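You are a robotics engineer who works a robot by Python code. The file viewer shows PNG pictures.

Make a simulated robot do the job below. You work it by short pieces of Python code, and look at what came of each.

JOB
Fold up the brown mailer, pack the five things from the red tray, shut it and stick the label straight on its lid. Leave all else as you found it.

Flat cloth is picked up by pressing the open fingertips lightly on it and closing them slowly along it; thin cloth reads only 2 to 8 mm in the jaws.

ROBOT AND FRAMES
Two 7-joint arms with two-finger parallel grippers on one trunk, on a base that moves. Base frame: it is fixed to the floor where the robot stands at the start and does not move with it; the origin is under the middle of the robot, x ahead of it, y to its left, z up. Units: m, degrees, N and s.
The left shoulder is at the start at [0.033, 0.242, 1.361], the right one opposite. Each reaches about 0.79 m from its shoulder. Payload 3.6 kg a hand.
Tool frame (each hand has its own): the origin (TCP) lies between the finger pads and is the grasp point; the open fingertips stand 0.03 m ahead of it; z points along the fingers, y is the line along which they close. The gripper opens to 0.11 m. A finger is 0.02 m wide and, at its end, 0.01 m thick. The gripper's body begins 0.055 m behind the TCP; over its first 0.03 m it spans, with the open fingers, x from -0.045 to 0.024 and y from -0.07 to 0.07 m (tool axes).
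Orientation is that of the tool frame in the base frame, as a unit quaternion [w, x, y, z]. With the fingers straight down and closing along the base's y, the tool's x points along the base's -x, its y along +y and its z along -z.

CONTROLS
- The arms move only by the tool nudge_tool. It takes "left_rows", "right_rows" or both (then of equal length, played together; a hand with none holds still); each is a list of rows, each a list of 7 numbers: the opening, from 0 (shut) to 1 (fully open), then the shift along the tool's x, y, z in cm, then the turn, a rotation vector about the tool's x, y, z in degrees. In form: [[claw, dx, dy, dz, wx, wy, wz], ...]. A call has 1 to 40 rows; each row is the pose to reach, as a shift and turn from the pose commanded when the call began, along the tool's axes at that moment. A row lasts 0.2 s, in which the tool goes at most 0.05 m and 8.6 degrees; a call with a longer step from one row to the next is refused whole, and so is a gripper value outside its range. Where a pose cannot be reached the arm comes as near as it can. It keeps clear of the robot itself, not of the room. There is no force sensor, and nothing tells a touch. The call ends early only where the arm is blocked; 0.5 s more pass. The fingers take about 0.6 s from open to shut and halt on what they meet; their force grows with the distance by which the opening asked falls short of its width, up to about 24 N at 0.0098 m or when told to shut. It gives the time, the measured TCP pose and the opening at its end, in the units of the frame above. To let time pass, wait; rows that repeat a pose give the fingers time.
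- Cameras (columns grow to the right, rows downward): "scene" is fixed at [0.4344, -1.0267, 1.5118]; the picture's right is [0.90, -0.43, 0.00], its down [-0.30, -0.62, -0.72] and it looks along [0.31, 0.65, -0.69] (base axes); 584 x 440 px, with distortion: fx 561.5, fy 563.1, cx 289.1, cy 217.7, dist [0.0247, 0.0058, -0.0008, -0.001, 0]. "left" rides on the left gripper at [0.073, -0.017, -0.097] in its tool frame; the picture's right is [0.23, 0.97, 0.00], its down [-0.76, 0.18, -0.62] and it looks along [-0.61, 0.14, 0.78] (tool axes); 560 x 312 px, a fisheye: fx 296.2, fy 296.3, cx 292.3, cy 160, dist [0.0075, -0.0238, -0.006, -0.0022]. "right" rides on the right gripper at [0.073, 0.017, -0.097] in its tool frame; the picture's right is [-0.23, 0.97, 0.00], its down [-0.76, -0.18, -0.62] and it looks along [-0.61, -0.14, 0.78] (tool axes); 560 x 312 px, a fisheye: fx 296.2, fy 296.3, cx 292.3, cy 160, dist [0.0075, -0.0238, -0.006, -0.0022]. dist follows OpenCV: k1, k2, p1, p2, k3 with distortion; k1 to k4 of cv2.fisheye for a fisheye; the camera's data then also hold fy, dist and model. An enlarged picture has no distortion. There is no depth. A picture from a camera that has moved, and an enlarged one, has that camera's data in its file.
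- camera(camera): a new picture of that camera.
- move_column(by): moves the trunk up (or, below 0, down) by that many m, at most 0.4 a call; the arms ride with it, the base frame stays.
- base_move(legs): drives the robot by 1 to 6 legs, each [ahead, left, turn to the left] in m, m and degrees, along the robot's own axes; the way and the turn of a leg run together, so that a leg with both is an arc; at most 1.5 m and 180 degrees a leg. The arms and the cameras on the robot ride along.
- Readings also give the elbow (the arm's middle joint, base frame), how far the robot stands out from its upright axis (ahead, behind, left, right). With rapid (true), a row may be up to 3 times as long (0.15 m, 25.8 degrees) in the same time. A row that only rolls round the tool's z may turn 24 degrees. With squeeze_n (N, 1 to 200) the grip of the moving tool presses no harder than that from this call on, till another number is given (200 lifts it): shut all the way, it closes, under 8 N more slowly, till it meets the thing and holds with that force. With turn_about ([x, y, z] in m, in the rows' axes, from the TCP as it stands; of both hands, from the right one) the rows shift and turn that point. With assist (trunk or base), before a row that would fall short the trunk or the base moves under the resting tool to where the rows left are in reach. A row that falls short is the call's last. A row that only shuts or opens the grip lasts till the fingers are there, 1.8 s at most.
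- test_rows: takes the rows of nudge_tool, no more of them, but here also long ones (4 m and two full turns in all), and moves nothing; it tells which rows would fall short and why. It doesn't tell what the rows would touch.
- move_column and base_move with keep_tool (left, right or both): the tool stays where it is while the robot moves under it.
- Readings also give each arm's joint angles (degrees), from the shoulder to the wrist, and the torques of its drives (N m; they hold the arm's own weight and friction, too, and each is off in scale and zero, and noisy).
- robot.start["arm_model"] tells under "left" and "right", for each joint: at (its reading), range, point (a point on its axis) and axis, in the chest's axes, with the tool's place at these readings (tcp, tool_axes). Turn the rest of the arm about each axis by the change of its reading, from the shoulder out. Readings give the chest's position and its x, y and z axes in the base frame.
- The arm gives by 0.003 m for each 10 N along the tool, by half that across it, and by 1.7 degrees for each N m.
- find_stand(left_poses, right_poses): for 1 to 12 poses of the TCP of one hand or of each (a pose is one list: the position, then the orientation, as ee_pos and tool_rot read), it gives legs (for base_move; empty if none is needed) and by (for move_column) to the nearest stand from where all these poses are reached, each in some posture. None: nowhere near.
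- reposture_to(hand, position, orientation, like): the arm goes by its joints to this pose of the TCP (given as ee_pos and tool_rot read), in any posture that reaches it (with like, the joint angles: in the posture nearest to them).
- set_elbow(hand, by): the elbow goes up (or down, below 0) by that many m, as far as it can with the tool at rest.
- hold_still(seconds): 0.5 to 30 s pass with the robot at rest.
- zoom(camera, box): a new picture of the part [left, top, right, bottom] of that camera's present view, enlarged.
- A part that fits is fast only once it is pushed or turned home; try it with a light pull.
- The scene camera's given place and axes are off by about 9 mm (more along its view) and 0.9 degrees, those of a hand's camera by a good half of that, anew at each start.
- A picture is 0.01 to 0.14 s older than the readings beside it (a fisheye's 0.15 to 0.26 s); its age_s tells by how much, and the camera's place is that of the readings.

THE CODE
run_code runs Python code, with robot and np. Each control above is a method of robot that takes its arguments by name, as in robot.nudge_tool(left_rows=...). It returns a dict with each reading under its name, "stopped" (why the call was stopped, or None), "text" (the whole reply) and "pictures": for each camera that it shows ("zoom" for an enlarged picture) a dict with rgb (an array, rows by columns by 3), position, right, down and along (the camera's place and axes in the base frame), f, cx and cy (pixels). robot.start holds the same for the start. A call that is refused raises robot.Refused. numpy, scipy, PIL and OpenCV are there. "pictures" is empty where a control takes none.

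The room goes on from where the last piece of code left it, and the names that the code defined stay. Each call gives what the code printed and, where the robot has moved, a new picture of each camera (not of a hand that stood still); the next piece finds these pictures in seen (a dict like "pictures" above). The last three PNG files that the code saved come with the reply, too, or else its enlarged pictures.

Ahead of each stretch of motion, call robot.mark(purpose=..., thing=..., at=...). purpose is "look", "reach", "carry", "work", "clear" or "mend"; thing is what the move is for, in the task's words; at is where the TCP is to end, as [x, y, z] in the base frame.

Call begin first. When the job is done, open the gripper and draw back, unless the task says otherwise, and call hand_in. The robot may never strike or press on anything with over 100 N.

Request:
begin()

```text
The code runs in /workdir/runs/start0.
time: 0.0
left_ee_pos: [0.3472, -0.0285, 1.0356]
left_tool_rot: [0.0, 0.0, 1.0, 0.0]
left_opening: 0.1102
left_joint angles: [70.0, 8.6, -91.1, 98.8, 102.4, -108.1, 125.2]
left_joint torques: [11.69, -1.03, 5.87, 3.06, -0.11, 0.19, -0.09]
left_elbow: [0.3234, 0.257, 1.2421]
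right_ee_pos: [0.3483, -0.3234, 0.9698]
right_tool_rot: [0.0, 0.0, 1.0, 0.0]
right_opening: 0.11
right_joint angles: [7.7, -1.6, 16.6, 112.7, 104.2, 161.8, 89.7]
right_joint torques: [7.43, 1.79, -0.92, 4.83, 0.04, -0.12, 0.02]
right_elbow: [0.0917, -0.2398, 1.0527]
trunk travel left (down, up): [-0.475, 0.288]
robot x, y, heading: [-0.0016, -0.0007, -0.4]
stands out: [0.409, 0.273, 0.313, 0.393]
chest position: [0.0132, 0.0001, 1.3611]
chest axes: [[0.9993, 0.0, -0.037], [0.0, 1.0, 0.0001], [0.037, -0.0001, 0.9993]]
at 0 s; pictures: scene, right, left
```

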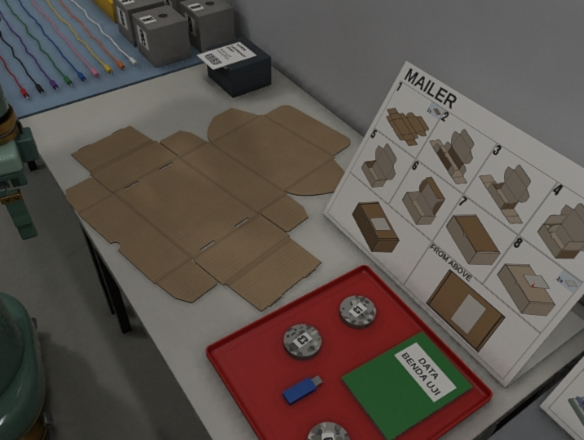

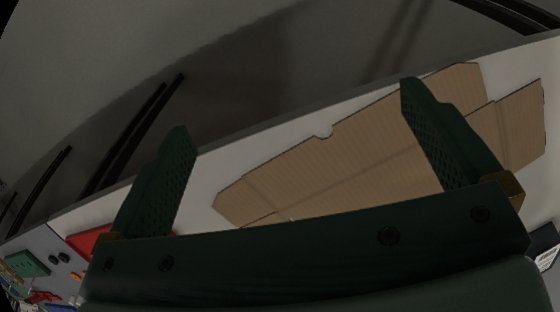

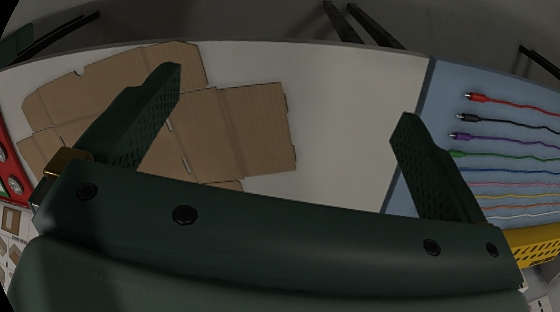

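```python
import json
print({k:(v if k not in ('pictures','text') else None) for k,v in robot.start.items()})
for c,p in robot.start['pictures'].items():
    print(c,{k:v for k,v in p.items() if k!='rgb'})
from PIL import Image
z=robot.zoom(camera='scene',box=[320,50,584,390])
Image.fromarray(z['pictures']['zoom']['rgb']).save('a.png')
print(z['text'])
z=robot.zoom(camera='scene',box=[50,90,370,330])
Image.fromarray(z['pictures']['zoom']['rgb']).save('b.png')
print({k:v for k,v in z['pictures']['zoom'].items() if k!='rgb'},z['pictures']['zoom']['rgb'].shape)
```

```text
{'stopped': None, 'text': None, 'time': 0.0, 'left_ee_pos': [0.3472, -0.0285, 1.0356], 'left_tool_rot': [0.0, 0.0, 1.0, 0.0], 'left_opening': 0.1102, 'left_joint angles': [70.0, 8.6, -91.1, 98.8, 102.4, -108.1, 125.2], 'left_joint torques': [11.69, -1.03, 5.87, 3.06, -0.11, 0.19, -0.09], 'left_elbow': [0.3234, 0.257, 1.2421], 'right_ee_pos': [0.3483, -0.3234, 0.9698], 'right_tool_rot': [0.0, 0.0, 1.0, 0.0], 'right_opening': 0.11, 'right_joint angles': [7.7, -1.6, 16.6, 112.7, 104.2, 161.8, 89.7], 'right_joint torques': [7.43, 1.79, -0.92, 4.83, 0.04, -0.12, 0.02], 'right_elbow': [0.0917, -0.2398, 1.0527], 'trunk travel left (down, up)': [-0.475, 0.288], 'robot x, y, heading': [-0.0016, -0.0007, -0.4], 'stands out': [0.409, 0.273, 0.313, 0.393], 'chest position': [0.0132, 0.0001, 1.3611], 'chest axes': [[0.9993, 0.0, -0.037], [0.0, 1.0, 0.0001], [0.037, -0.0001, 0.9993]], 'pictures': None, 'arm_model': {'left': {'at': [70.03, 8.57, -91.14, 98.77, 102.36, -108.13, 125.21], 'range': [[-66.0, 170.0], [-23.0, 147.0], [-147.0, 147.0], [2.0, 144.0], [-164.0, 164.0], [-164.0, 164.0], [-172.0, 172.0]], 'point': [[0.0195, 0.1738, 0.0002], [0.0195, 0.2418, 0.0002], [0.1065, 0.2558, -0.0314], [0.3134, 0.2595, -0.107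], [0.3399, 0.1673, -0.1187], [0.3379, -0.0285, -0.122], [0.3399, -0.0285, -0.177]], 'axis': [[0.0, -1.0, 0.0001], [0.3411, 0.0001, 0.94], [-0.9295, -0.1491, 0.3373], [-0.3438, 0.0195, -0.9388], [0.0099, 0.9998, 0.0172], [-0.7255, 0.4993, 0.4736], [-0.037, 0.0001, 0.9993]], 'slides': [False, False, False, False, False, False, False], 'tcp': [0.3449, -0.0285, -0.3119], 'tool_axes': [[-0.9993, 0.0001, -0.037], [0.0001, 1.0, -0.0001], [0.037, -0.0001, -0.9993]]}, 'right': {'at': [7.68, -1.58, 16.63, 112.7, 104.25, 161.83, 89.69], 'range': [[-66.0, 170.0], [-23.0, 147.0], [-147.0, 147.0], [2.0, 144.0], [-164.0, 164.0], [-164.0, 164.0], [-172.0, 172.0]], 'point': [[0.0195, -0.1736, 0.0003], [0.0195, -0.2416, 0.0003], [0.032, -0.239, -0.0925], [0.089, -0.2413, -0.3053], [0.1793, -0.2691, -0.2851], [0.341, -0.3229, -0.1885], [0.343, -0.3229, -0.2434]], 'axis': [[0.0, -1.0, 0.0001], [-0.991, 0.0, -0.1339], [0.1339, 0.0276, -0.9906], [-0.28, -0.9578, -0.0645], [0.8253, -0.2745, 0.4934], [0.884, -0.0044, -0.4675], [0.0374, 0.0002, -0.9993]], 'slides': [False, False, False, False, False, False, False], 'tcp': [0.3481, -0.3228, -0.3783], 'tool_axes': [[-0.9993, -0.0002, -0.0374], [-0.0002, 1.0, 0.0002], [0.0374, 0.0002, -0.9993]]}}}
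scene {'position': array([ 0.4344, -1.0267,  1.5118]), 'right': array([ 0.9022, -0.4312,  0.    ]), 'down': array([-0.2979, -0.6232, -0.7231]), 'along': array([ 0.3118,  0.6524, -0.6908]), 'f': 561.5, 'cx': 289.1, 'cy': 217.7, 'fy': 563.1, 'dist': array([ 0.0247,  0.0058, -0.0008, -0.001 ,  0.    ]), 'model': 'radial', 'age_s': 0.087}
right {'position': array([ 0.2763, -0.3056,  1.0679]), 'right': array([2.260e-01, 9.741e-01, 4.000e-04]), 'down': array([ 0.7614, -0.1769,  0.6237]), 'along': array([ 0.6077, -0.1407, -0.7817]), 'f': 296.2, 'cx': 292.3, 'cy': 160.0, 'fy': 296.3, 'dist': array([ 0.0075, -0.0238, -0.006 , -0.0022]), 'model': 'fisheye', 'age_s': 0.159}
left {'position': array([ 0.2738, -0.0465,  1.134 ]), 'right': array([-2.273e-01,  9.738e-01,  5.000e-04]), 'down': array([0.7607, 0.1773, 0.6244]), 'along': array([ 0.6079,  0.1423, -0.7812]), 'f': 296.2, 'cx': 292.3, 'cy': 160.0, 'fy': 296.3, 'dist': array([ 0.0075, -0.0238, -0.006 , -0.0022]), 'model': 'fisheye', 'age_s': 0.217}
1.31 times; it has an f, cx and cy of its own
{'position': array([ 0.4344, -1.0267,  1.5118]), 'right': array([ 0.9022, -0.4312,  0.    ]), 'down': array([-0.2979, -0.6232, -0.7231]), 'along': array([ 0.3118,  0.6524, -0.6908]), 'f': 1029.2, 'cx': 435.6, 'cy': 235.2, 'age_s': 0.087} (443, 584, 3)
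at 0 s; pictures: a.png, b.png
```

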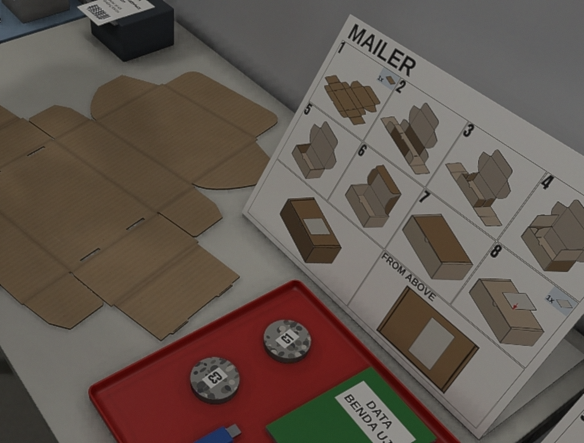

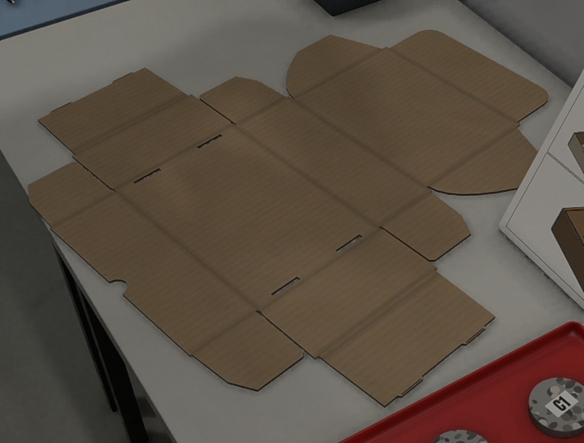

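```python
def zm(box,name,cam='scene'):
    z=robot.zoom(camera=cam,box=box)['pictures']['zoom']
    Image.fromarray(z['rgb']).save(name); return z
z1=zm([370,80,490,190],'a.png')
z2=zm([465,140,584,270],'b.png')
z3=zm([335,140,465,260],'c.png')
```

```text
at 0 s; pictures: a.png, b.png, c.png
```

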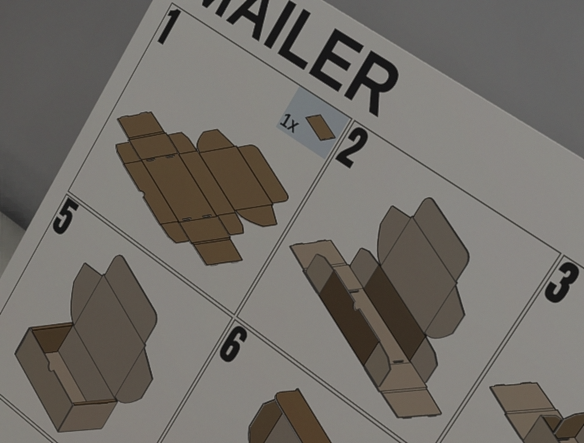

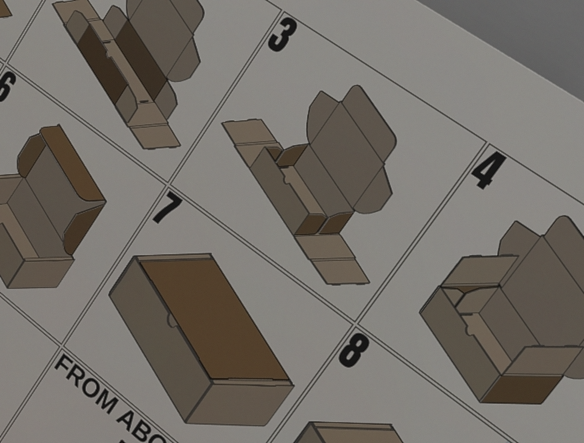

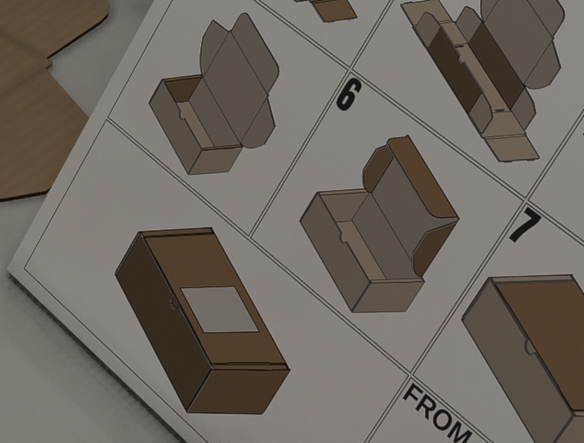

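```python
z1=zm([420,200,584,370],'a.png')
z2=zm([180,20,300,110],'b.png')
z3=zm([190,250,510,440],'c.png')
```

```text
at 0 s; pictures: a.png, b.png, c.png
```

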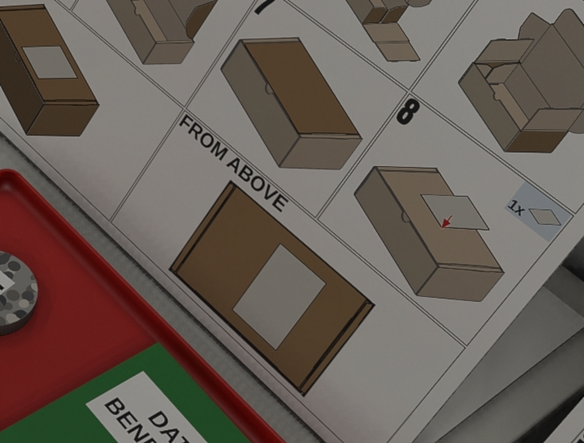

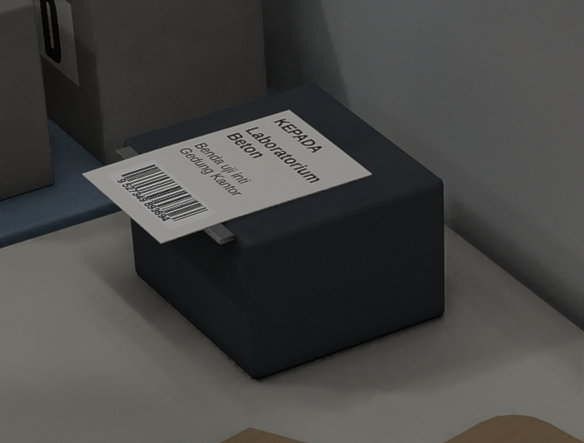

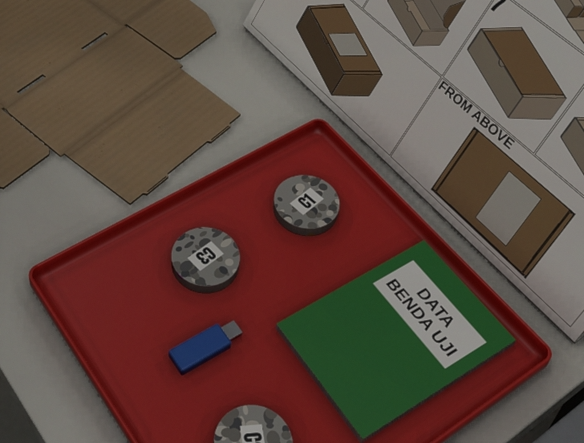

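```python
import cv2
def ray(p,u,v):
    m=p.get('model',None)
    K=np.array([[p['f'],0,p['cx']],[0,p.get('fy',p['f']),p['cy']],[0,0,1.]])
    pt=np.array([[[u,v]]],float)
    if m=='fisheye': x,y=cv2.fisheye.undistortPoints(pt,K,np.array(p['dist'],float))[0,0]
    elif m=='radial': x,y=cv2.undistortPoints(pt,K,np.array(p['dist'],float))[0,0]
    else: x,y=(u-p['cx'])/p['f'],(v-p['cy'])/p['f']
    d=x*np.array(p['right'])+y*np.array(p['down'])+np.array(p['along'])
    return np.array(p['position'],float),d/np.linalg.norm(d)
def onz(p,u,v,z):
    o,d=ray(p,u,v); return o+d*(z-o[2])/d[2]
def proj(p,P):
    P=np.atleast_2d(np.array(P,float))-np.array(p['position'])
    c=np.stack([P@np.array(p['right']),P@np.array(p['down']),P@np.array(p['along'])],1)
    m=p.get('model',None)
    K=np.array([[p['f'],0,p['cx']],[0,p.get('fy',p['f']),p['cy']],[0,0,1.]])
    if m=='fisheye':
        r=np.hypot(c[:,0],c[:,1]); th=np.arctan2(r,c[:,2]); k=p['dist']
        td=th*(1+k[0]*th**2+k[1]*th**4+k[2]*th**6+k[3]*th**8)
        return np.stack([p['f']*td*c[:,0]/(r+1e-12)+p['cx'],p['fy']*td*c[:,1]/(r+1e-12)+p['cy']],1)
    if m=='radial':
        return cv2.projectPoints(c.reshape(-1,1,3),np.zeros(3),np.zeros(3),K,np.array(p['dist'],float))[0][:,0]
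    return np.stack([p['f']*c[:,0]/c[:,2]+p['cx'],p['f']*c[:,1]/c[:,2]+p['cy']],1)
def tri(*obs):
    A=np.zeros((3,3));b=np.zeros(3);rs=[ray(*o) for o in obs]
    for o,d in rs:
        M=np.eye(3)-np.outer(d,d);A+=M;b+=M@o
    X=np.linalg.solve(A,b)
    return X,[round(float(np.linalg.norm(np.cross(X-o,d))),4) for o,d in rs]
np.set_printoptions(precision=4,suppress=True,linewidth=160)
S0=robot.start['pictures']
zl=zm([10,20,310,200],'a.png','left')
zr=zm([200,40,560,250],'b.png','right')
print(zl['rgb'].shape,zr['rgb'].shape)
for z in (zl,zr): print({k:v for k,v in z.items() if k!='rgb'})
```

```text
(560, 560, 3) (560, 560, 3)
{'position': array([ 0.2738, -0.0465,  1.134 ]), 'right': array([-0.2273,  0.9738,  0.0005]), 'down': array([0.7607, 0.1773, 0.6244]), 'along': array([ 0.6079,  0.1423, -0.7812]), 'f': 297.9, 'cx': 540.5, 'cy': 382.3, 'age_s': 0.217}
{'position': array([ 0.2763, -0.3056,  1.0679]), 'right': array([0.226 , 0.9741, 0.0004]), 'down': array([ 0.7614, -0.1769,  0.6237]), 'along': array([ 0.6077, -0.1407, -0.7817]), 'f': 307.7, 'cx': 105.0, 'cy': 309.5, 'age_s': 0.159}
at 0 s; pictures: a.png, b.png
```

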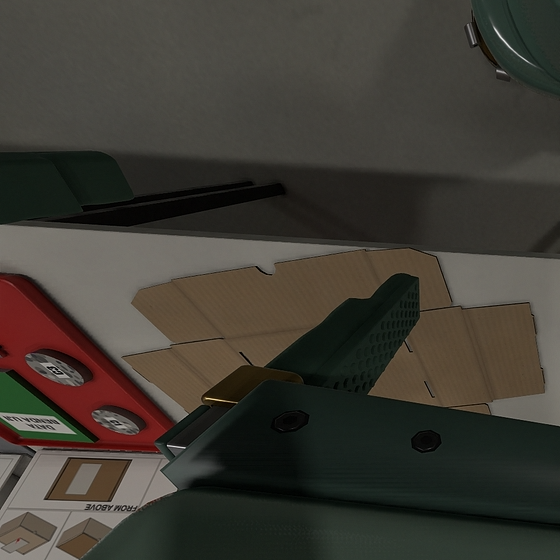

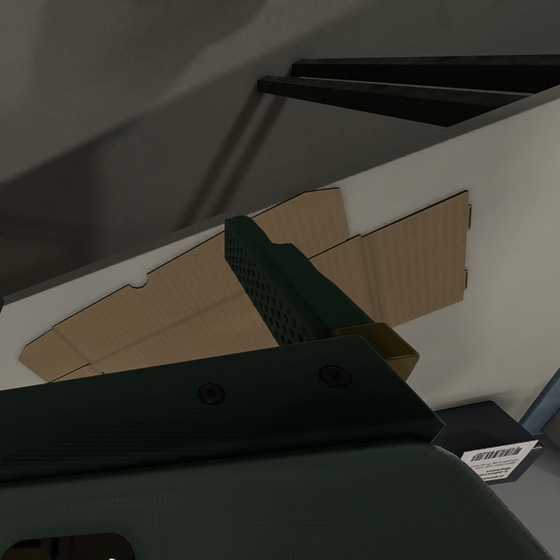

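```python
zs1=zm([55,110,225,240],'a.png')
zl1=zm([160,30,320,190],'b.png','left')
zr1=zm([420,50,560,190],'c.png','right')
```

```text
at 0 s; pictures: a.png, b.png, c.png
```

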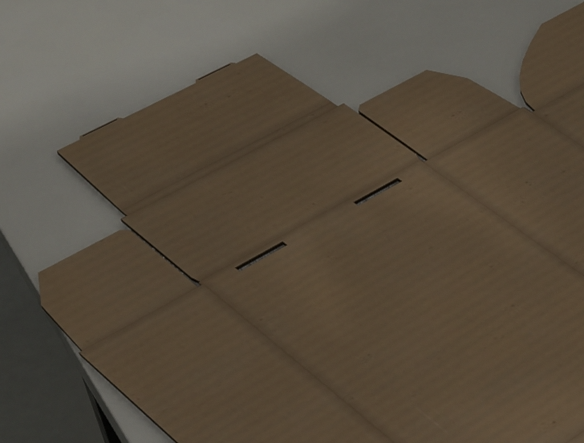

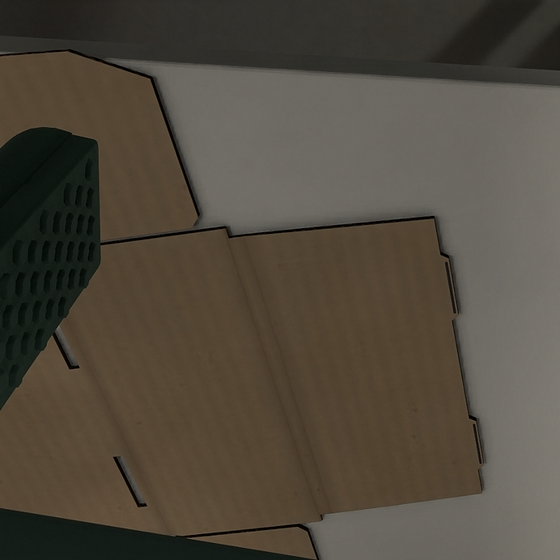

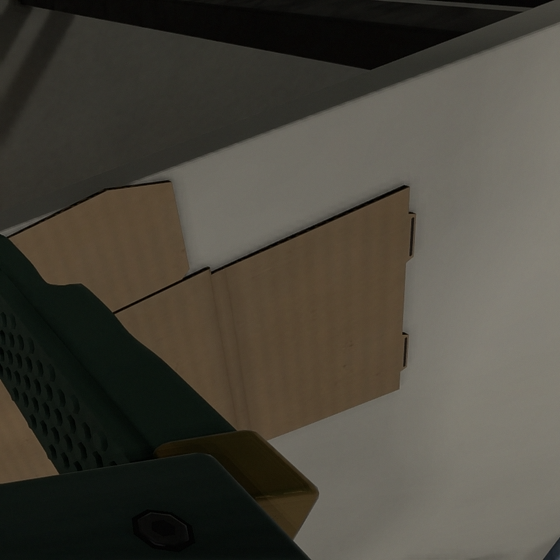

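```python
m=[((57.5,151),(435,218.5),(408,188)),((256.5,54),(482,492.5),(399,390)),((122,219.5),(227,229),(209,269.5)),((39.5,272),(151,78),(170,183))]
for a,b,c in m:
    print(tri((zs1,*a),(zl1,*b),(zr1,*c)), tri((zl1,*b),(zr1,*c)),tri((zs1,*a),(zl1,*b)))
zs2=zm([130,190,340,330],'a.png')
zs3=zm([190,95,370,235],'b.png')
zr2=zm([200,100,360,240],'c.png','right')
```

```text
(array([ 0.4236, -0.0258,  0.8126]), [0.0128, 0.0088, 0.0075]) (array([ 0.4232, -0.0263,  0.8017]), [0.0041, 0.0041]) (array([ 0.422 , -0.0239,  0.8182]), [0.01, 0.01])
(array([0.5555, 0.0267, 0.8086]), [0.0132, 0.009, 0.0055]) (array([0.5539, 0.0244, 0.8019]), [0.0032, 0.0032]) (array([0.5542, 0.0274, 0.8126]), [0.0108, 0.0108])
(array([ 0.4457, -0.1027,  0.8118]), [0.0111, 0.0084, 0.0063]) (array([ 0.4454, -0.1046,  0.8028]), [0.0041, 0.0041]) (array([ 0.4444, -0.0996,  0.8151]), [0.0091, 0.0091])
(array([ 0.3953, -0.1318,  0.8144]), [0.011, 0.0088, 0.0072]) (array([ 0.3947, -0.1339,  0.8038]), [0.0046, 0.0046]) (array([ 0.394 , -0.1277,  0.8179]), [0.0089, 0.0089])
at 0 s; pictures: a.png, b.png, c.png
```

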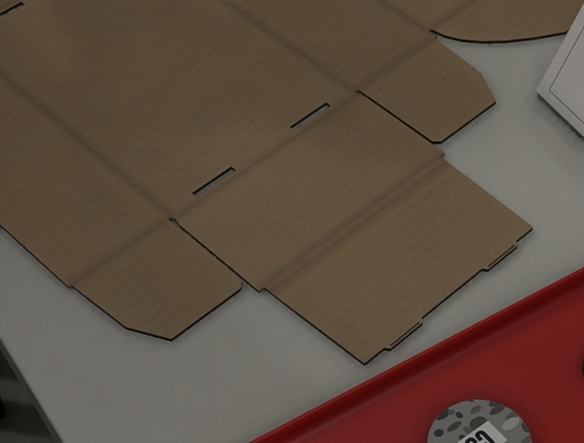

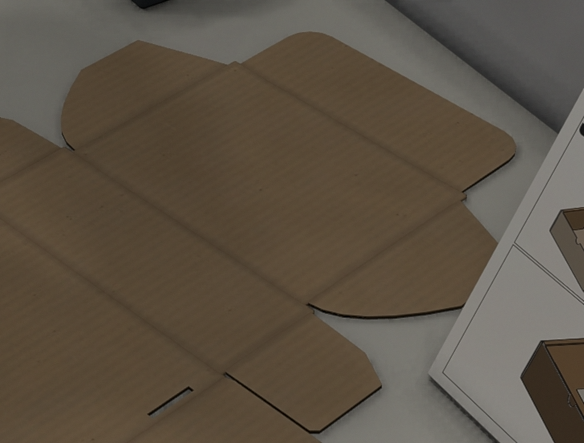

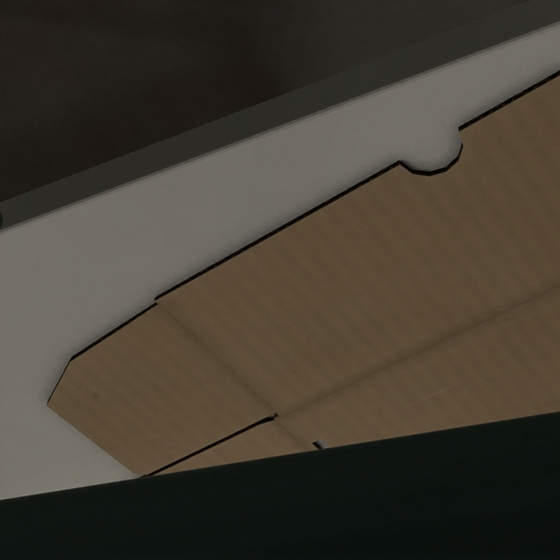

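```python
zl2=zm([10,50,130,170],'a.png','left')
zs4=zm([55,180,215,310],'b.png')
zl3=zm([0,110,110,290],'c.png','left')
```

```text
at 0 s; pictures: a.png, b.png, c.png
```

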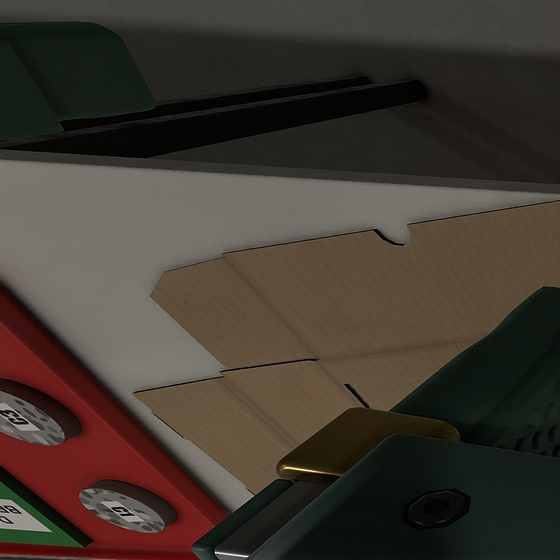

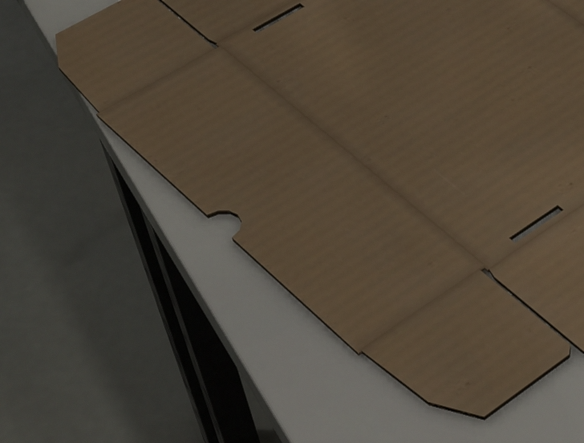

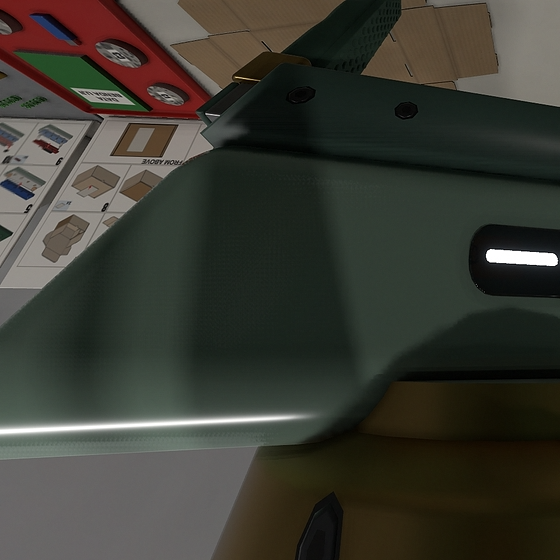

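```python
from scipy.optimize import least_squares
from scipy.spatial.transform import Rotation as Rot
CAL={'scene':np.zeros(6),'left':np.zeros(6),'right':np.zeros(6)}
def cor(p,cam,c=None):
    c=CAL[cam] if c is None else c
    B=np.stack([p['right'],p['down'],p['along']],1).astype(float)
    U,_,Vt=np.linalg.svd(B);B=U@Vt
    q=dict(p); q['position']=np.array(p['position'])+B@c[:3]
    B2=B@Rot.from_rotvec(c[3:]).as_matrix()
    q['right'],q['down'],q['along']=B2[:,0],B2[:,1],B2[:,2]
    return q
OBS=[] # name, cam, pic, u, v, sigma
def ob(name,cam,p,u,v,s=1.5): OBS.append((name,cam,p,u,v,s))
for n,(a,b,c) in zip(['LIf','LIb','LOf','FLa'],m):
    ob(n,'scene',zs1,*a);ob(n,'left',zl1,*b);ob(n,'right',zr1,*c)
ob('FLb','left',zl1,69,51.5);ob('FLb','right',zr1,106,190);ob('FLb','scene',zs4,59,66)
ob('FLa','scene',zs4,56,34)
ob('LOb','scene',zs1,343,104);ob('LOb','left',zl1,323,520)
ob('BLe','scene',zs1,359.5,111);ob('BLe','left',zl1,301,526)
ob('sLb1','scene',zs1,356,202);ob('sLb1','left',zl1,116,458,3)
ob('sLb2','scene',zs1,400,179);ob('sLb2','left',zl1,142,505,3)
ob('RIf','scene',zs2,365,362);ob('RIf','left',zl2,134,393)
ob('ROf','scene',zs2,259,290);ob('ROf','left',zl2,220,372)
ob('bFR','scene',zs2,172,218);ob('bFR','left',zl2,319,360);ob('bFR','right',zr2,276,416);ob('bFR','scene',zs4,484,269)
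ob('FtR','scene',zs4,359,352);ob('FtR','left',zl2,223,254);ob('FtR','right',zr2,156,300)
ob('FRb','scene',zs4,429,402);ob('FRb','left',zl2,167,272);ob('FRb','right',zr2,72,359)
ob('FRa','scene',zs4,484,416);ob('FRa','left',zl2,150,295);ob('FRa','right',zr2,48,403)
ob('nR','scene',zs4,233,237);ob('nR','left',zl2,376,230);ob('nR','right',zr2,400,164)
ob('nL','scene',zs4,208,214);ob('nL','left',zl2,408,225);ob('nL','right',zr2,459,129)
PLANE=set(o[0] for o in OBS)
def bundle(extra=None,verbose=True):
    names=sorted(set(o[0] for o in OBS))
    X0={}
    for n in names:
        oo=[(cor(o[2],o[1]),o[3],o[4]) for o in OBS if o[0]==n]
        X0[n]=onz(*oo[0],0.805) if n in PLANE else tri(*oo)[0]
    cams=['scene','left','right']
    sig={'scene':np.array([.004,.004,.008,.009,.009,.009]),'left':np.array([.003,.003,.004,.0055,.0055,.0055])};sig['right']=sig['left']
    def res(x):
        C={c:x[6*i:6*i+6] for i,c in enumerate(cams)};z0=x[18]
        X={n:x[19+3*i:22+3*i] for i,n in enumerate(names)}
        r=[C[c]/sig[c] for c in cams]
        cache={}
        for n,c,p,u,v,s in OBS:
            if id(p) not in cache: cache[id(p)]=cor(p,c,C[c])
            r.append((proj(cache[id(p)],X[n])[0]-[u,v])/s)
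        r.append(np.array([(X[n][2]-z0)/0.0005 for n in names if n in PLANE]))
        if extra: r.append(extra(C,X,z0))
        return np.concatenate(r)
    x0=np.concatenate([CAL[c] for c in cams]+[[0.805]]+[X0[n] for n in names])
    s=least_squares(res,x0,x_scale=0.005)
    cov=np.linalg.inv(s.jac.T@s.jac);sd=np.sqrt(np.diag(cov))
    for i,c in enumerate(cams):
        CAL[c]=s.x[6*i:6*i+6].copy()
        if verbose: print(c,CAL[c][:3]*1000,np.degrees(CAL[c][3:]))
    X={n:s.x[19+3*i:22+3*i] for i,n in enumerate(names)}
    print('z0',s.x[18],'+-',sd[18],'cost',s.cost,'n',len(s.fun))
    if verbose:
        for i,n in enumerate(names): print(n,X[n],sd[19+3*i:22+3*i],[np.round(proj(cor(o[2],o[1]),X[n])[0]-o[3:5],1).tolist() for o in OBS if o[0]==n])
    return X,s.x[18]
X,z0=bundle()
```

```text
scene [0.1151 0.6007 1.7285] [-0.5269 -0.0312 -1.111 ]
left [-0.4477  2.6313  3.5531] [-0.1779 -0.021  -0.1356]
right [-0.9865 -2.3043 -4.022 ] [ 0.2421 -0.1569  0.162 ]
z0 0.8029170610208689 +- 0.0033149940949025 cost 11.13340682550149 n 129
BLe [ 0.5965 -0.0573  0.8027] [0.0035 0.0029 0.0034] [[-0.7, -0.9], [-0.6, 0.4]]
FLa [ 0.3956 -0.1324  0.8031] [0.0025 0.0023 0.0033] [[-0.7, 0.7], [0.3, 0.8], [-0.2, -0.4], [0.2, 0.4]]
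FLb [ 0.3928 -0.1599  0.803 ] [0.0025 0.0023 0.0033] [[0.2, -0.3], [0.3, 0.6], [0.1, 0.7]]
FRa [ 0.5302 -0.4796  0.803 ] [0.0028 0.0027 0.0033] [[-0.2, 0.2], [0.9, 0.5], [-0.7, -0.1]]
FRb [ 0.5099 -0.4609  0.8027] [0.0027 0.0026 0.0033] [[-0.1, -0.7], [-0.5, 0.1], [-0.1, 0.1]]
FtR [ 0.4884 -0.4196  0.803 ] [0.0027 0.0024 0.0033] [[0.1, -0.1], [0.1, 0.3], [-0.2, -0.3]]
LIb [0.5538 0.025  0.803 ] [0.0034 0.0032 0.0034] [[0.5, 0.1], [0.1, -0.4], [0.1, -0.0]]
LIf [ 0.4233 -0.0256  0.803 ] [0.0027 0.0028 0.0034] [[0.2, -0.0], [0.1, -0.0], [-0.1, -0.1]]
LOb [ 0.5895 -0.0471  0.8028] [0.0034 0.0029 0.0034] [[-0.1, -0.6], [-0.3, -0.1]]
LOf [ 0.4461 -0.1033  0.8027] [0.0027 0.0025 0.0033] [[-0.0, -1.1], [-0.5, -0.1], [0.1, -0.2]]
RIf [ 0.623  -0.5388  0.8029] [0.0033 0.0031 0.0034] [[-0.1, 0.1], [-0.1, 0.3]]
ROf [ 0.587  -0.4668  0.8029] [0.0031 0.0028 0.0033] [[0.0, -0.1], [-0.1, -0.0]]
bFR [ 0.5584 -0.3933  0.8029] [0.0029 0.0024 0.0033] [[0.0, -0.2], [-0.8, -1.4], [0.2, -0.5], [1.0, -0.9]]
nL [ 0.4424 -0.3022  0.8029] [0.0025 0.0021 0.0033] [[-0.7, 0.5], [0.3, -0.4], [0.2, 0.8]]
nR [ 0.4508 -0.3227  0.8029] [0.0026 0.0022 0.0033] [[0.1, 0.1], [-0.7, 0.5], [0.3, -0.3]]
sLb1 [ 0.5713 -0.1444  0.8032] [0.0032 0.0027 0.0033] [[0.6, 1.3], [3.0, -1.2]]
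sLb2 [ 0.6002 -0.1332  0.803 ] [0.0034 0.0028 0.0033] [[-0.0, 0.7], [1.1, 0.9]]
at 0 s; pictures: none, as the robot has not moved
```

```python
def P(name,cam): return cor(name,cam)
sp={'bFL':(zs1,199,284),'bBL':(zs1,427,160),'bFR':(zs2,172,218),'bBR':(zs2,358,91),'LIf':(zs1,57.5,151),'LIb':(zs1,256.5,54),'LOf':(zs1,122,219.5),'LOb':(zs1,343,104),
'RIf':(zs2,365,362),'RIb':(zs2,533,229),'ROf':(zs2,259,290),'ROb':(zs2,445,154),'FtR':(zs4,359,352),'FtL':(zs4,97,115),
'kTL':(zs3,72,150),'kTR':(zs3,308,304),'lFL':(zs3,235,63),'lFR':(zs3,467,196),'tuckL':(zs3,325,33),'tuckR':(zs3,512,137),'earBR':(zs3,380,386),'earBR2':(zs3,317,431),'earBR3':(zs3,366,351),'wingL1':(zs3,137,40),'wingL2':(zs3,82,69),'wingL3':(zs3,61,125),
'sRf1':(zs2,194,193),'sRf2':(zs2,235,169),'sRb1':(zs2,292,127),'sRb2':(zs2,329,104),'sLf1':(zs1,237,268),'sLf2':(zs1,286,243),'sLb1':(zs1,356,202),'sLb2':(zs1,400,179)}
W={n:onz(cor(p,'scene'),u,v,z0) for n,(p,u,v) in sp.items()}
ctr=(W['bFL']+W['bBL']+W['bFR']+W['bBR'])/4
ey=(W['LIf']+W['LIb']-W['RIf']-W['RIb']);ey/=np.linalg.norm(ey);ex=np.array([ey[1],-ey[0],0])
print(ctr,ex,ey,np.degrees(np.arctan2(ex[1],ex[0])))
for n in W: print(n,W[n][:2],np.round([(W[n]-ctr)@ex*1000,(W[n]-ctr)@ey*1000],1))
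def rect(p,cam,c,ax,ay,xr,yr,z,s=1000,name=None,grid=0.05):
    # top view: up = +ax, left = +ay
    xs=np.arange(xr[1],xr[0],-1/s);ys=np.arange(yr[1],yr[0],-1/s)
    XX,YY=np.meshgrid(xs,ys,indexing='ij')
    Pw=np.array([c[0],c[1],z])+XX[...,None]*ax+YY[...,None]*ay
    uv=proj(cor(p,cam),Pw.reshape(-1,3)).reshape(len(xs),len(ys),2).astype(np.float32)
    im=cv2.remap(p['rgb'],uv[...,0],uv[...,1],cv2.INTER_CUBIC)
    im=np.clip(im.astype(float)*1.5,0,255).astype(np.uint8)
    if grid:
        ov=im.copy()
        for g in np.arange(np.ceil(xr[0]/grid)*grid,xr[1],grid):
            r=int(round((xr[1]-g)*s));cv2.line(ov,(0,r),(len(ys),r),(0,255,255),1);cv2.putText(im,'%d'%round(g*1000),(0,r-2),0,0.4,(255,255,0),1)
        for g in np.arange(np.ceil(yr[0]/grid)*grid,yr[1],grid):
            r=int(round((yr[1]-g)*s));cv2.line(ov,(r,0),(r,len(xs)),(0,255,255),1);cv2.putText(im,'%d'%round(g*1000),(r+2,12),0,0.4,(255,255,0),1)
        im=cv2.addWeighted(im,0.75,ov,0.25,0)
    if name: Image.fromarray(im).save(name)
    return im
_=rect(S0['scene'],'scene',[0,0],np.array([1.,0,0]),np.array([0,1.,0]),(0.3,1.15),(-1.0,0.3),z0,s=800,name='a.png',grid=0.1)
_=rect(S0['scene'],'scene',ctr,ex,ey,(-0.2,0.4),(-0.35,0.35),z0,s=1400,name='b.png')
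```

```text
[ 0.5887 -0.2572  0.8029] [0.9323 0.3616 0.    ] [-0.3616  0.9323  0.    ] 21.200764040088544
bFL [ 0.4739 -0.1771] [-78.1 116.3]
bBL [ 0.62   -0.1215] [ 78.2 115.2]
bFR [ 0.5583 -0.3935] [ -77.6 -116. ]
bBR [ 0.7027 -0.3368] [  77.5 -115.4]
LIf [ 0.4232 -0.0255] [-70.5 275.9]
LIb [0.5536 0.0253] [ 69.4 276.1]
LOf [ 0.4459 -0.1045] [-77.9 194. ]
LOb [ 0.5893 -0.0478] [ 76.3 195. ]
RIf [ 0.623  -0.5388] [ -69.8 -274.9]
RIb [ 0.7526 -0.4899] [  68.7 -276.2]
ROf [ 0.587  -0.4669] [ -77.4 -194.8]
ROb [ 0.7306 -0.4118] [  76.4 -195.4]
FtR [ 0.4884 -0.4196] [-152.3 -115.1]
FtL [ 0.4048 -0.2066] [-153.2  113.7]
kTL [ 0.6924 -0.1003] [153.4 108.8]
kTR [ 0.771  -0.3018] [ 153.9 -107.5]
lFL [ 0.8294 -0.0502] [299.3 106. ]
lFR [ 0.9073 -0.2481] [ 300.3 -106.7]
tuckL [ 0.903  -0.0411] [371.2  87.9]
tuckR [ 0.9648 -0.2042] [369.8 -86.6]
earBR [ 0.7794 -0.3824] [ 132.5 -185.7]
earBR2 [ 0.7317 -0.4004] [  81.5 -185.2]
earBR3 [ 0.7848 -0.3529] [ 148.2 -160.1]
wingL1 [0.7769 0.0041] [270.  175.6]
wingL2 [ 0.7293 -0.0145] [218.9 175.5]
wingL3 [ 0.6948 -0.0711] [166.2 135.2]
sRf1 [ 0.5768 -0.3794] [ -55.3 -109.6]
sRf2 [ 0.6063 -0.3705] [ -24.6 -112. ]
sRb1 [ 0.6516 -0.3504] [  24.9 -109.6]
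sRb2 [ 0.6809 -0.3405] [  55.8 -110.9]
sLf1 [ 0.4959 -0.1723] [-55.8 112.8]
sLf2 [ 0.5258 -0.1622] [-24.3 111.3]
sLb1 [ 0.5713 -0.1427] [ 25.2 113. ]
sLb2 [ 0.6004 -0.1325] [ 56.  112.1]
at 0 s; pictures: a.png, b.png
```

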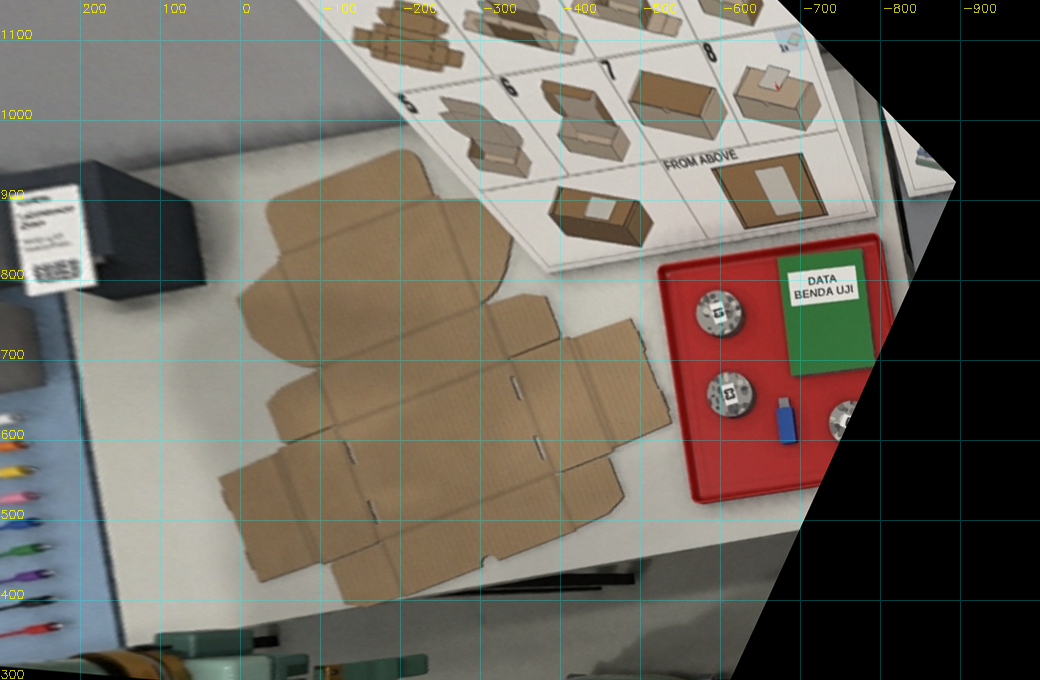

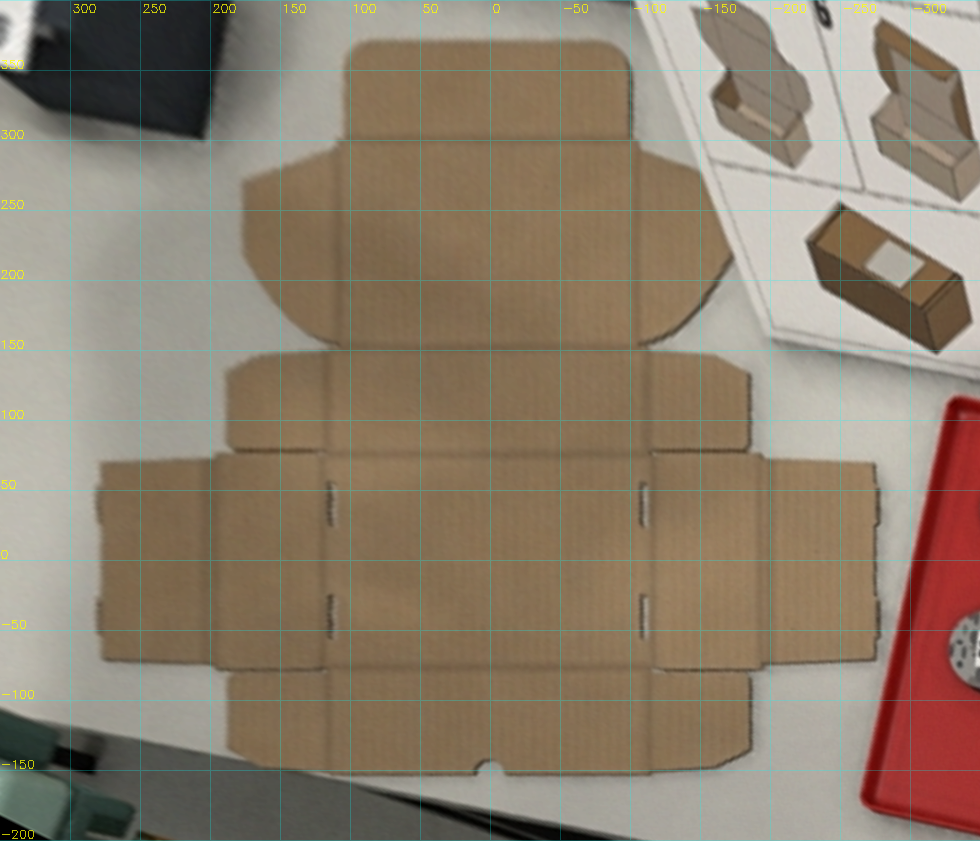

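```python
zf1=zm([120,40,220,140],'a.png','left')
zf2=zm([370,90,470,190],'b.png','left')
zf3=zm([0,60,200,440],'c.png')
```

```text
at 0 s; pictures: a.png, b.png, c.png
```

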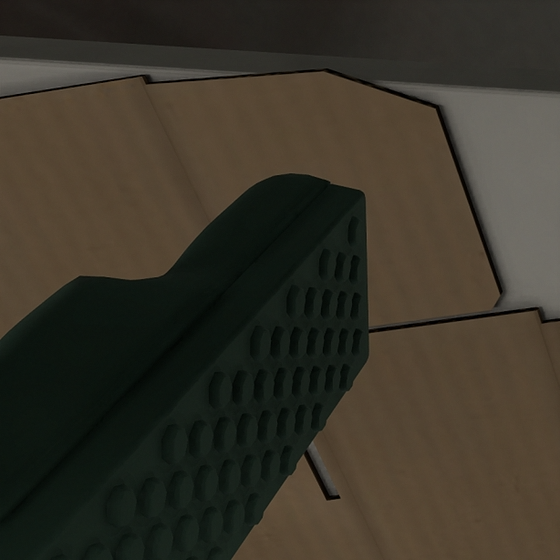

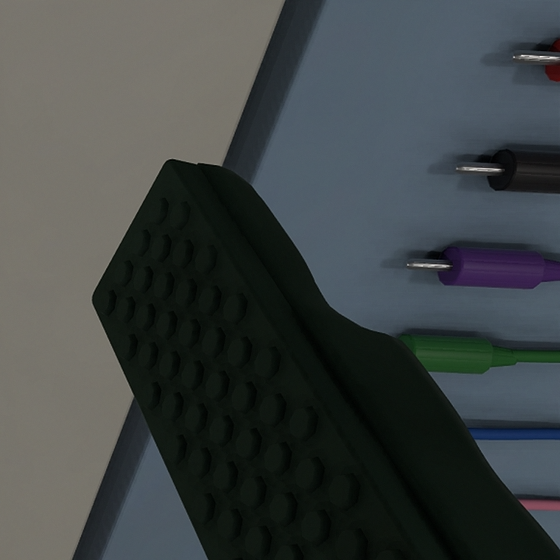

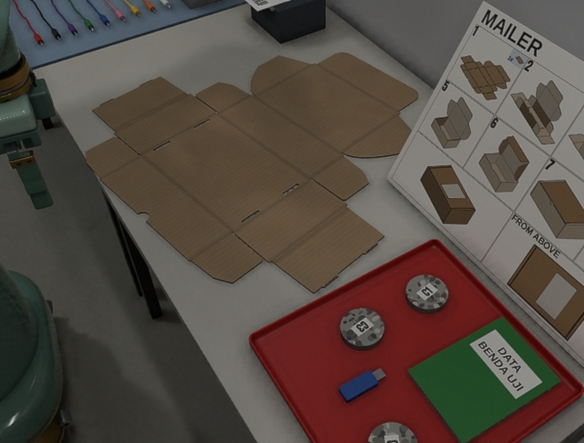

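```python
zf4=zm([130,100,230,200],'a.png','right')
zf5=zm([370,60,470,160],'b.png','right')
zf6=zm([0,170,80,250],'c.png')
def q2R(q): return Rot.from_quat([q[1],q[2],q[3],q[0]]).as_matrix()
def R2q(R):
    q=Rot.from_matrix(R).as_quat();return [q[3],q[0],q[1],q[2]]
st=robot.start
for h,zz in (('left',(zf1,zf2)),('right',(zf4,zf5))):
    R=q2R(st[h+'_tool_rot']);p=np.array(st[h+'_ee_pos'])
    for z,sy in zip(zz,(-1,1)):
        print(h,sy,proj(cor(z,h),[p+R@[sx*0.01,sy*0.055,0.03] for sx in (1,-1)]).round(1).tolist(),proj(z,[p+R@[sx*0.01,sy*0.055,0.03] for sx in (1,-1)]).round(1).tolist())
R=q2R(st['right_tool_rot']);p=np.array(st['right_ee_pos'])
print(proj(cor(zf6,'scene'),[p+R@[sx*0.01,sy*0.06,0.03] for sx in (1,-1) for sy in (1,-1)]))
```

```text
left -1 [[394.6, 230.8], [395.6, 395.1]] [[402.1, 270.4], [402.5, 427.6]]
left 1 [[160.2, 188.1], [83.2, 327.8]] [[142.9, 218.5], [69.4, 353.1]]
right -1 [[351.3, 182.3], [426.7, 321.2]] [[324.3, 149.2], [403.3, 293.9]]
right 1 [[134.1, 198.9], [134.5, 353.5]] [[136.6, 163.2], [135.9, 324.8]]
[[139.3578  81.6983]
 [190.7381 369.1869]
 [215.6078  62.5572]
 [274.0803 345.9177]]
at 0 s; pictures: a.png, b.png, c.png
```

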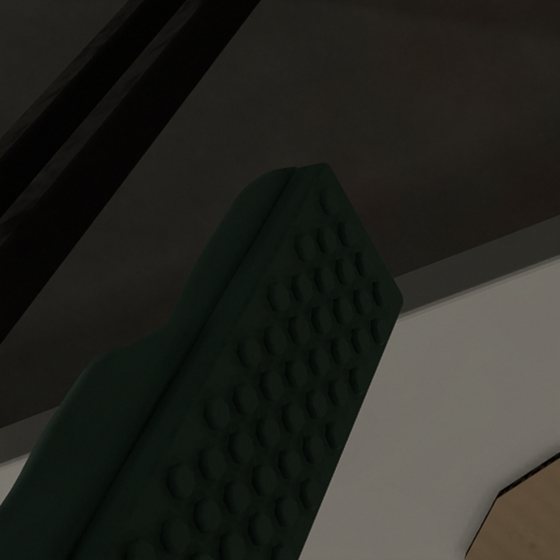

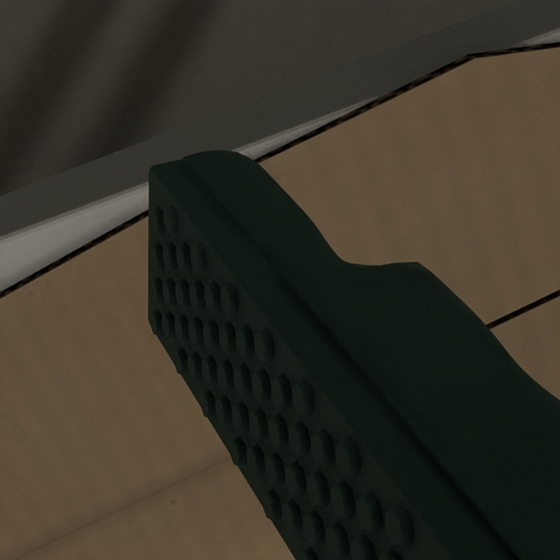

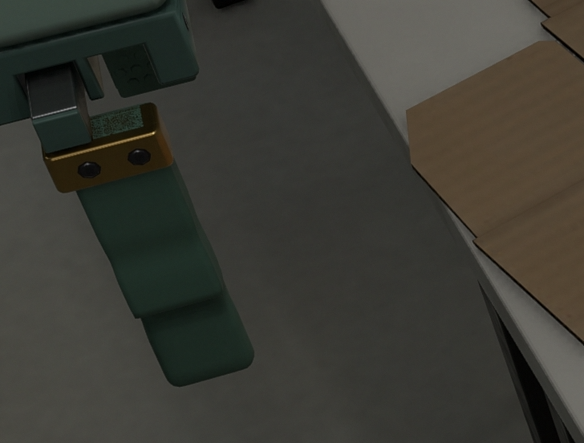

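```python
FING=[('left',zf1,1,-1,365,191),('left',zf1,-1,-1,369,359),('left',zf2,1,1,168,159),('left',zf2,-1,1,93,300),
('right',zf4,1,-1,328,163),('right',zf4,-1,-1,403,303),('right',zf5,1,1,149,168),('right',zf5,-1,1,149,328)]
TOOLPTS=[] # scene views of known tool points: pic, world point, u, v, sigma
Rr=q2R(st['right_tool_rot']);pr=np.array(st['right_ee_pos'])
TOOLPTS.append((zf6,pr+Rr@[0,-0.061,0.031],213,378,8))
def bundle(verbose=True):
    names=sorted(set(o[0] for o in OBS))
    X0={}
    for n in names:
        oo=[(cor(o[2],o[1]),o[3],o[4]) for o in OBS if o[0]==n]
        X0[n]=onz(*oo[0],0.803) if n in PLANE else tri(*oo)[0]
    cams=['scene','left','right']
    sig={'scene':np.array([.004,.004,.008,.009,.009,.009]),'left':np.array([.003,.003,.004,.0055,.0055,.0055])};sig['right']=sig['left']
    def res(x):
        C={c:x[6*i:6*i+6] for i,c in enumerate(cams)};z0=x[18];f=x[19:22]
        X={n:x[22+3*i:25+3*i] for i,n in enumerate(names)}
        r=[C[c]/sig[c] for c in cams]
        cache={}
        def cp(p,c):
            if id(p) not in cache: cache[id(p)]=cor(p,c,C[c])
            return cache[id(p)]
        for n,c,p,u,v,s in OBS: r.append((proj(cp(p,c),X[n])[0]-[u,v])/s)
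        r.append(np.array([(X[n][2]-z0)/0.0005 for n in names if n in PLANE]))
        r.append((f-[0.0102,0.0555,0.030])/[0.001,0.001,0.001])
        for h,p,sx,sy,u,v in FING:
            r.append((proj(cp(p,h),np.array(st[h+'_ee_pos'])+q2R(st[h+'_tool_rot'])@(f*[sx,sy,1]))[0]-[u,v])/5)
        for p,Pw,u,v,s in TOOLPTS: r.append((proj(cp(p,'scene'),Pw)[0]-[u,v])/s)
        return np.concatenate(r)
    x0=np.concatenate([CAL[c] for c in cams]+[[0.803,0.0102,0.0555,0.03]]+[X0[n] for n in names])
    s=least_squares(res,x0,x_scale=0.005)
    sd=np.sqrt(np.diag(np.linalg.inv(s.jac.T@s.jac)))
    for i,c in enumerate(cams):
        CAL[c]=s.x[6*i:6*i+6].copy();print(c,CAL[c][:3]*1000,np.degrees(CAL[c][3:]))
    X={n:s.x[22+3*i:25+3*i] for i,n in enumerate(names)}
    print('z0',s.x[18],'+-',sd[18],'f',s.x[19:22],'cost',s.cost,'n',len(s.fun),s.fun[-18:].round(1))
    if verbose:
        for i,n in enumerate(names): print(n,X[n],sd[22+3*i:25+3*i],[np.round(proj(cor(o[2],o[1]),X[n])[0]-o[3:5],1).tolist() for o in OBS if o[0]==n])
    return X,s.x[18]
X,z0=bundle(False)
W={n:onz(cor(p,'scene'),u,v,z0) for n,(p,u,v) in sp.items()}
ctr=(W['bFL']+W['bBL']+W['bFR']+W['bBR'])/4
ey=(W['LIf']+W['LIb']-W['RIf']-W['RIb']);ey/=np.linalg.norm(ey);ex=np.array([ey[1],-ey[0],0])
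print(ctr,ex,ey,np.degrees(np.arctan2(ex[1],ex[0])))
print({n:np.round([(W[n]-ctr)@ex*1000,(W[n]-ctr)@ey*1000],1).tolist() for n in W})
AM=st['arm_model']
def fk(h,q,full=False):
    a=AM[h];R=np.eye(3);t=np.zeros(3);pts=[]
    for i in range(7):
        ax=np.array(a['axis'][i]);ax=ax/np.linalg.norm(ax);pt=np.array(a['point'][i])
        pts.append(R@pt+t)
        Ri=Rot.from_rotvec(ax*np.radians(q[i]-a['at'][i])).as_matrix()
        t=R@(pt-Ri@pt)+t;R=R@Ri
    T=np.array(a['tool_axes']).T
    if full: return R@np.array(a['tcp'])+t,R@T,np.array(pts)
    return R@np.array(a['tcp'])+t,R@T
for h in AM:
    p,R,pts=fk(h,st[h+'_joint angles'],True);C=np.array(st['chest axes']).T
    print(C@p+st['chest position'],C@R,(pts@C.T+st['chest position']))
```

```text
scene [ 3.2726  0.0729 -0.369 ] [-0.4948  0.0571 -1.0918]
left [0.4463 6.0442 5.0754] [-0.1975 -0.0317 -0.0879]
right [-0.6336 -0.0186 -2.1245] [ 0.1824 -0.0492  0.2359]
z0 0.8021489355486906 +- 0.0017660092388088028 f [0.0099 0.0565 0.0299] cost 15.307819424870715 n 150 [ 0.2  0.1  0.1  0.2  0.3 -0.1 -0.2  0.  -0.3 -0.1  0.1 -0.  -0.1  0.3 -0.3 -0.2  0.8 -1.4]
[ 0.5935 -0.2566  0.8021] [0.9328 0.3605 0.    ] [-0.3605  0.9328  0.    ] 21.131064466569388
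{'bFL': [-78.4, 116.6], 'bBL': [78.6, 115.7], 'bFR': [-78.0, -116.5], 'bBR': [77.8, -115.8], 'LIf': [-70.9, 276.9], 'LIb': [69.7, 277.3], 'LOf': [-78.3, 194.7], 'LOb': [76.7, 195.9], 'RIf': [-70.2, -276.0], 'RIb': [69.0, -277.2], 'ROf': [-77.8, -195.6], 'ROb': [76.8, -196.1], 'FtR': [-153.0, -115.6], 'FtL': [-153.8, 114.0], 'kTL': [154.1, 109.4], 'kTR': [154.6, -107.8], 'lFL': [300.8, 106.7], 'lFR': [301.8, -107.0], 'tuckL': [373.1, 88.6], 'tuckR': [371.7, -86.6], 'earBR': [133.1, -186.3], 'earBR2': [81.9, -185.9], 'earBR3': [149.0, -160.6], 'wingL1': [271.3, 176.6], 'wingL2': [219.9, 176.4], 'wingL3': [167.0, 135.9], 'sRf1': [-55.6, -110.0], 'sRf2': [-24.7, -112.4], 'sRb1': [25.0, -110.0], 'sRb2': [56.1, -111.3], 'sLf1': [-56.1, 113.2], 'sLf2': [-24.5, 111.7], 'sLb1': [25.3, 113.5], 'sLb2': [56.3, 112.6]}
[ 0.3461 -0.0284  1.0367] [[-1.     -0.0003 -0.0014]
 [-0.0003  1.     -0.001 ]
 [ 0.0014 -0.001  -1.    ]] [[ 0.0327  0.1739  1.3606]
 [ 0.0327  0.2419  1.3606]
 [ 0.1184  0.256   1.3258]
 [ 0.3224  0.2598  1.2425]
 [ 0.3484  0.1676  1.2298]
 [ 0.3464 -0.0282  1.2267]
 [ 0.3462 -0.0283  1.1717]]
[ 0.3472 -0.3226  0.9702] [[-1.     -0.0004  0.0005]
 [-0.0004  1.     -0.0006]
 [-0.0005 -0.0006 -1.    ]] [[ 0.0327 -0.1735  1.3607]
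 [ 0.0327 -0.2415  1.3607]
 [ 0.0418 -0.2389  1.2675]
 [ 0.091  -0.241   1.0527]
 [ 0.1819 -0.2688  1.0696]
 [ 0.3471 -0.3225  1.1602]
 [ 0.3471 -0.3226  1.1052]]
at 0 s; pictures: none, as the robot has not moved
```

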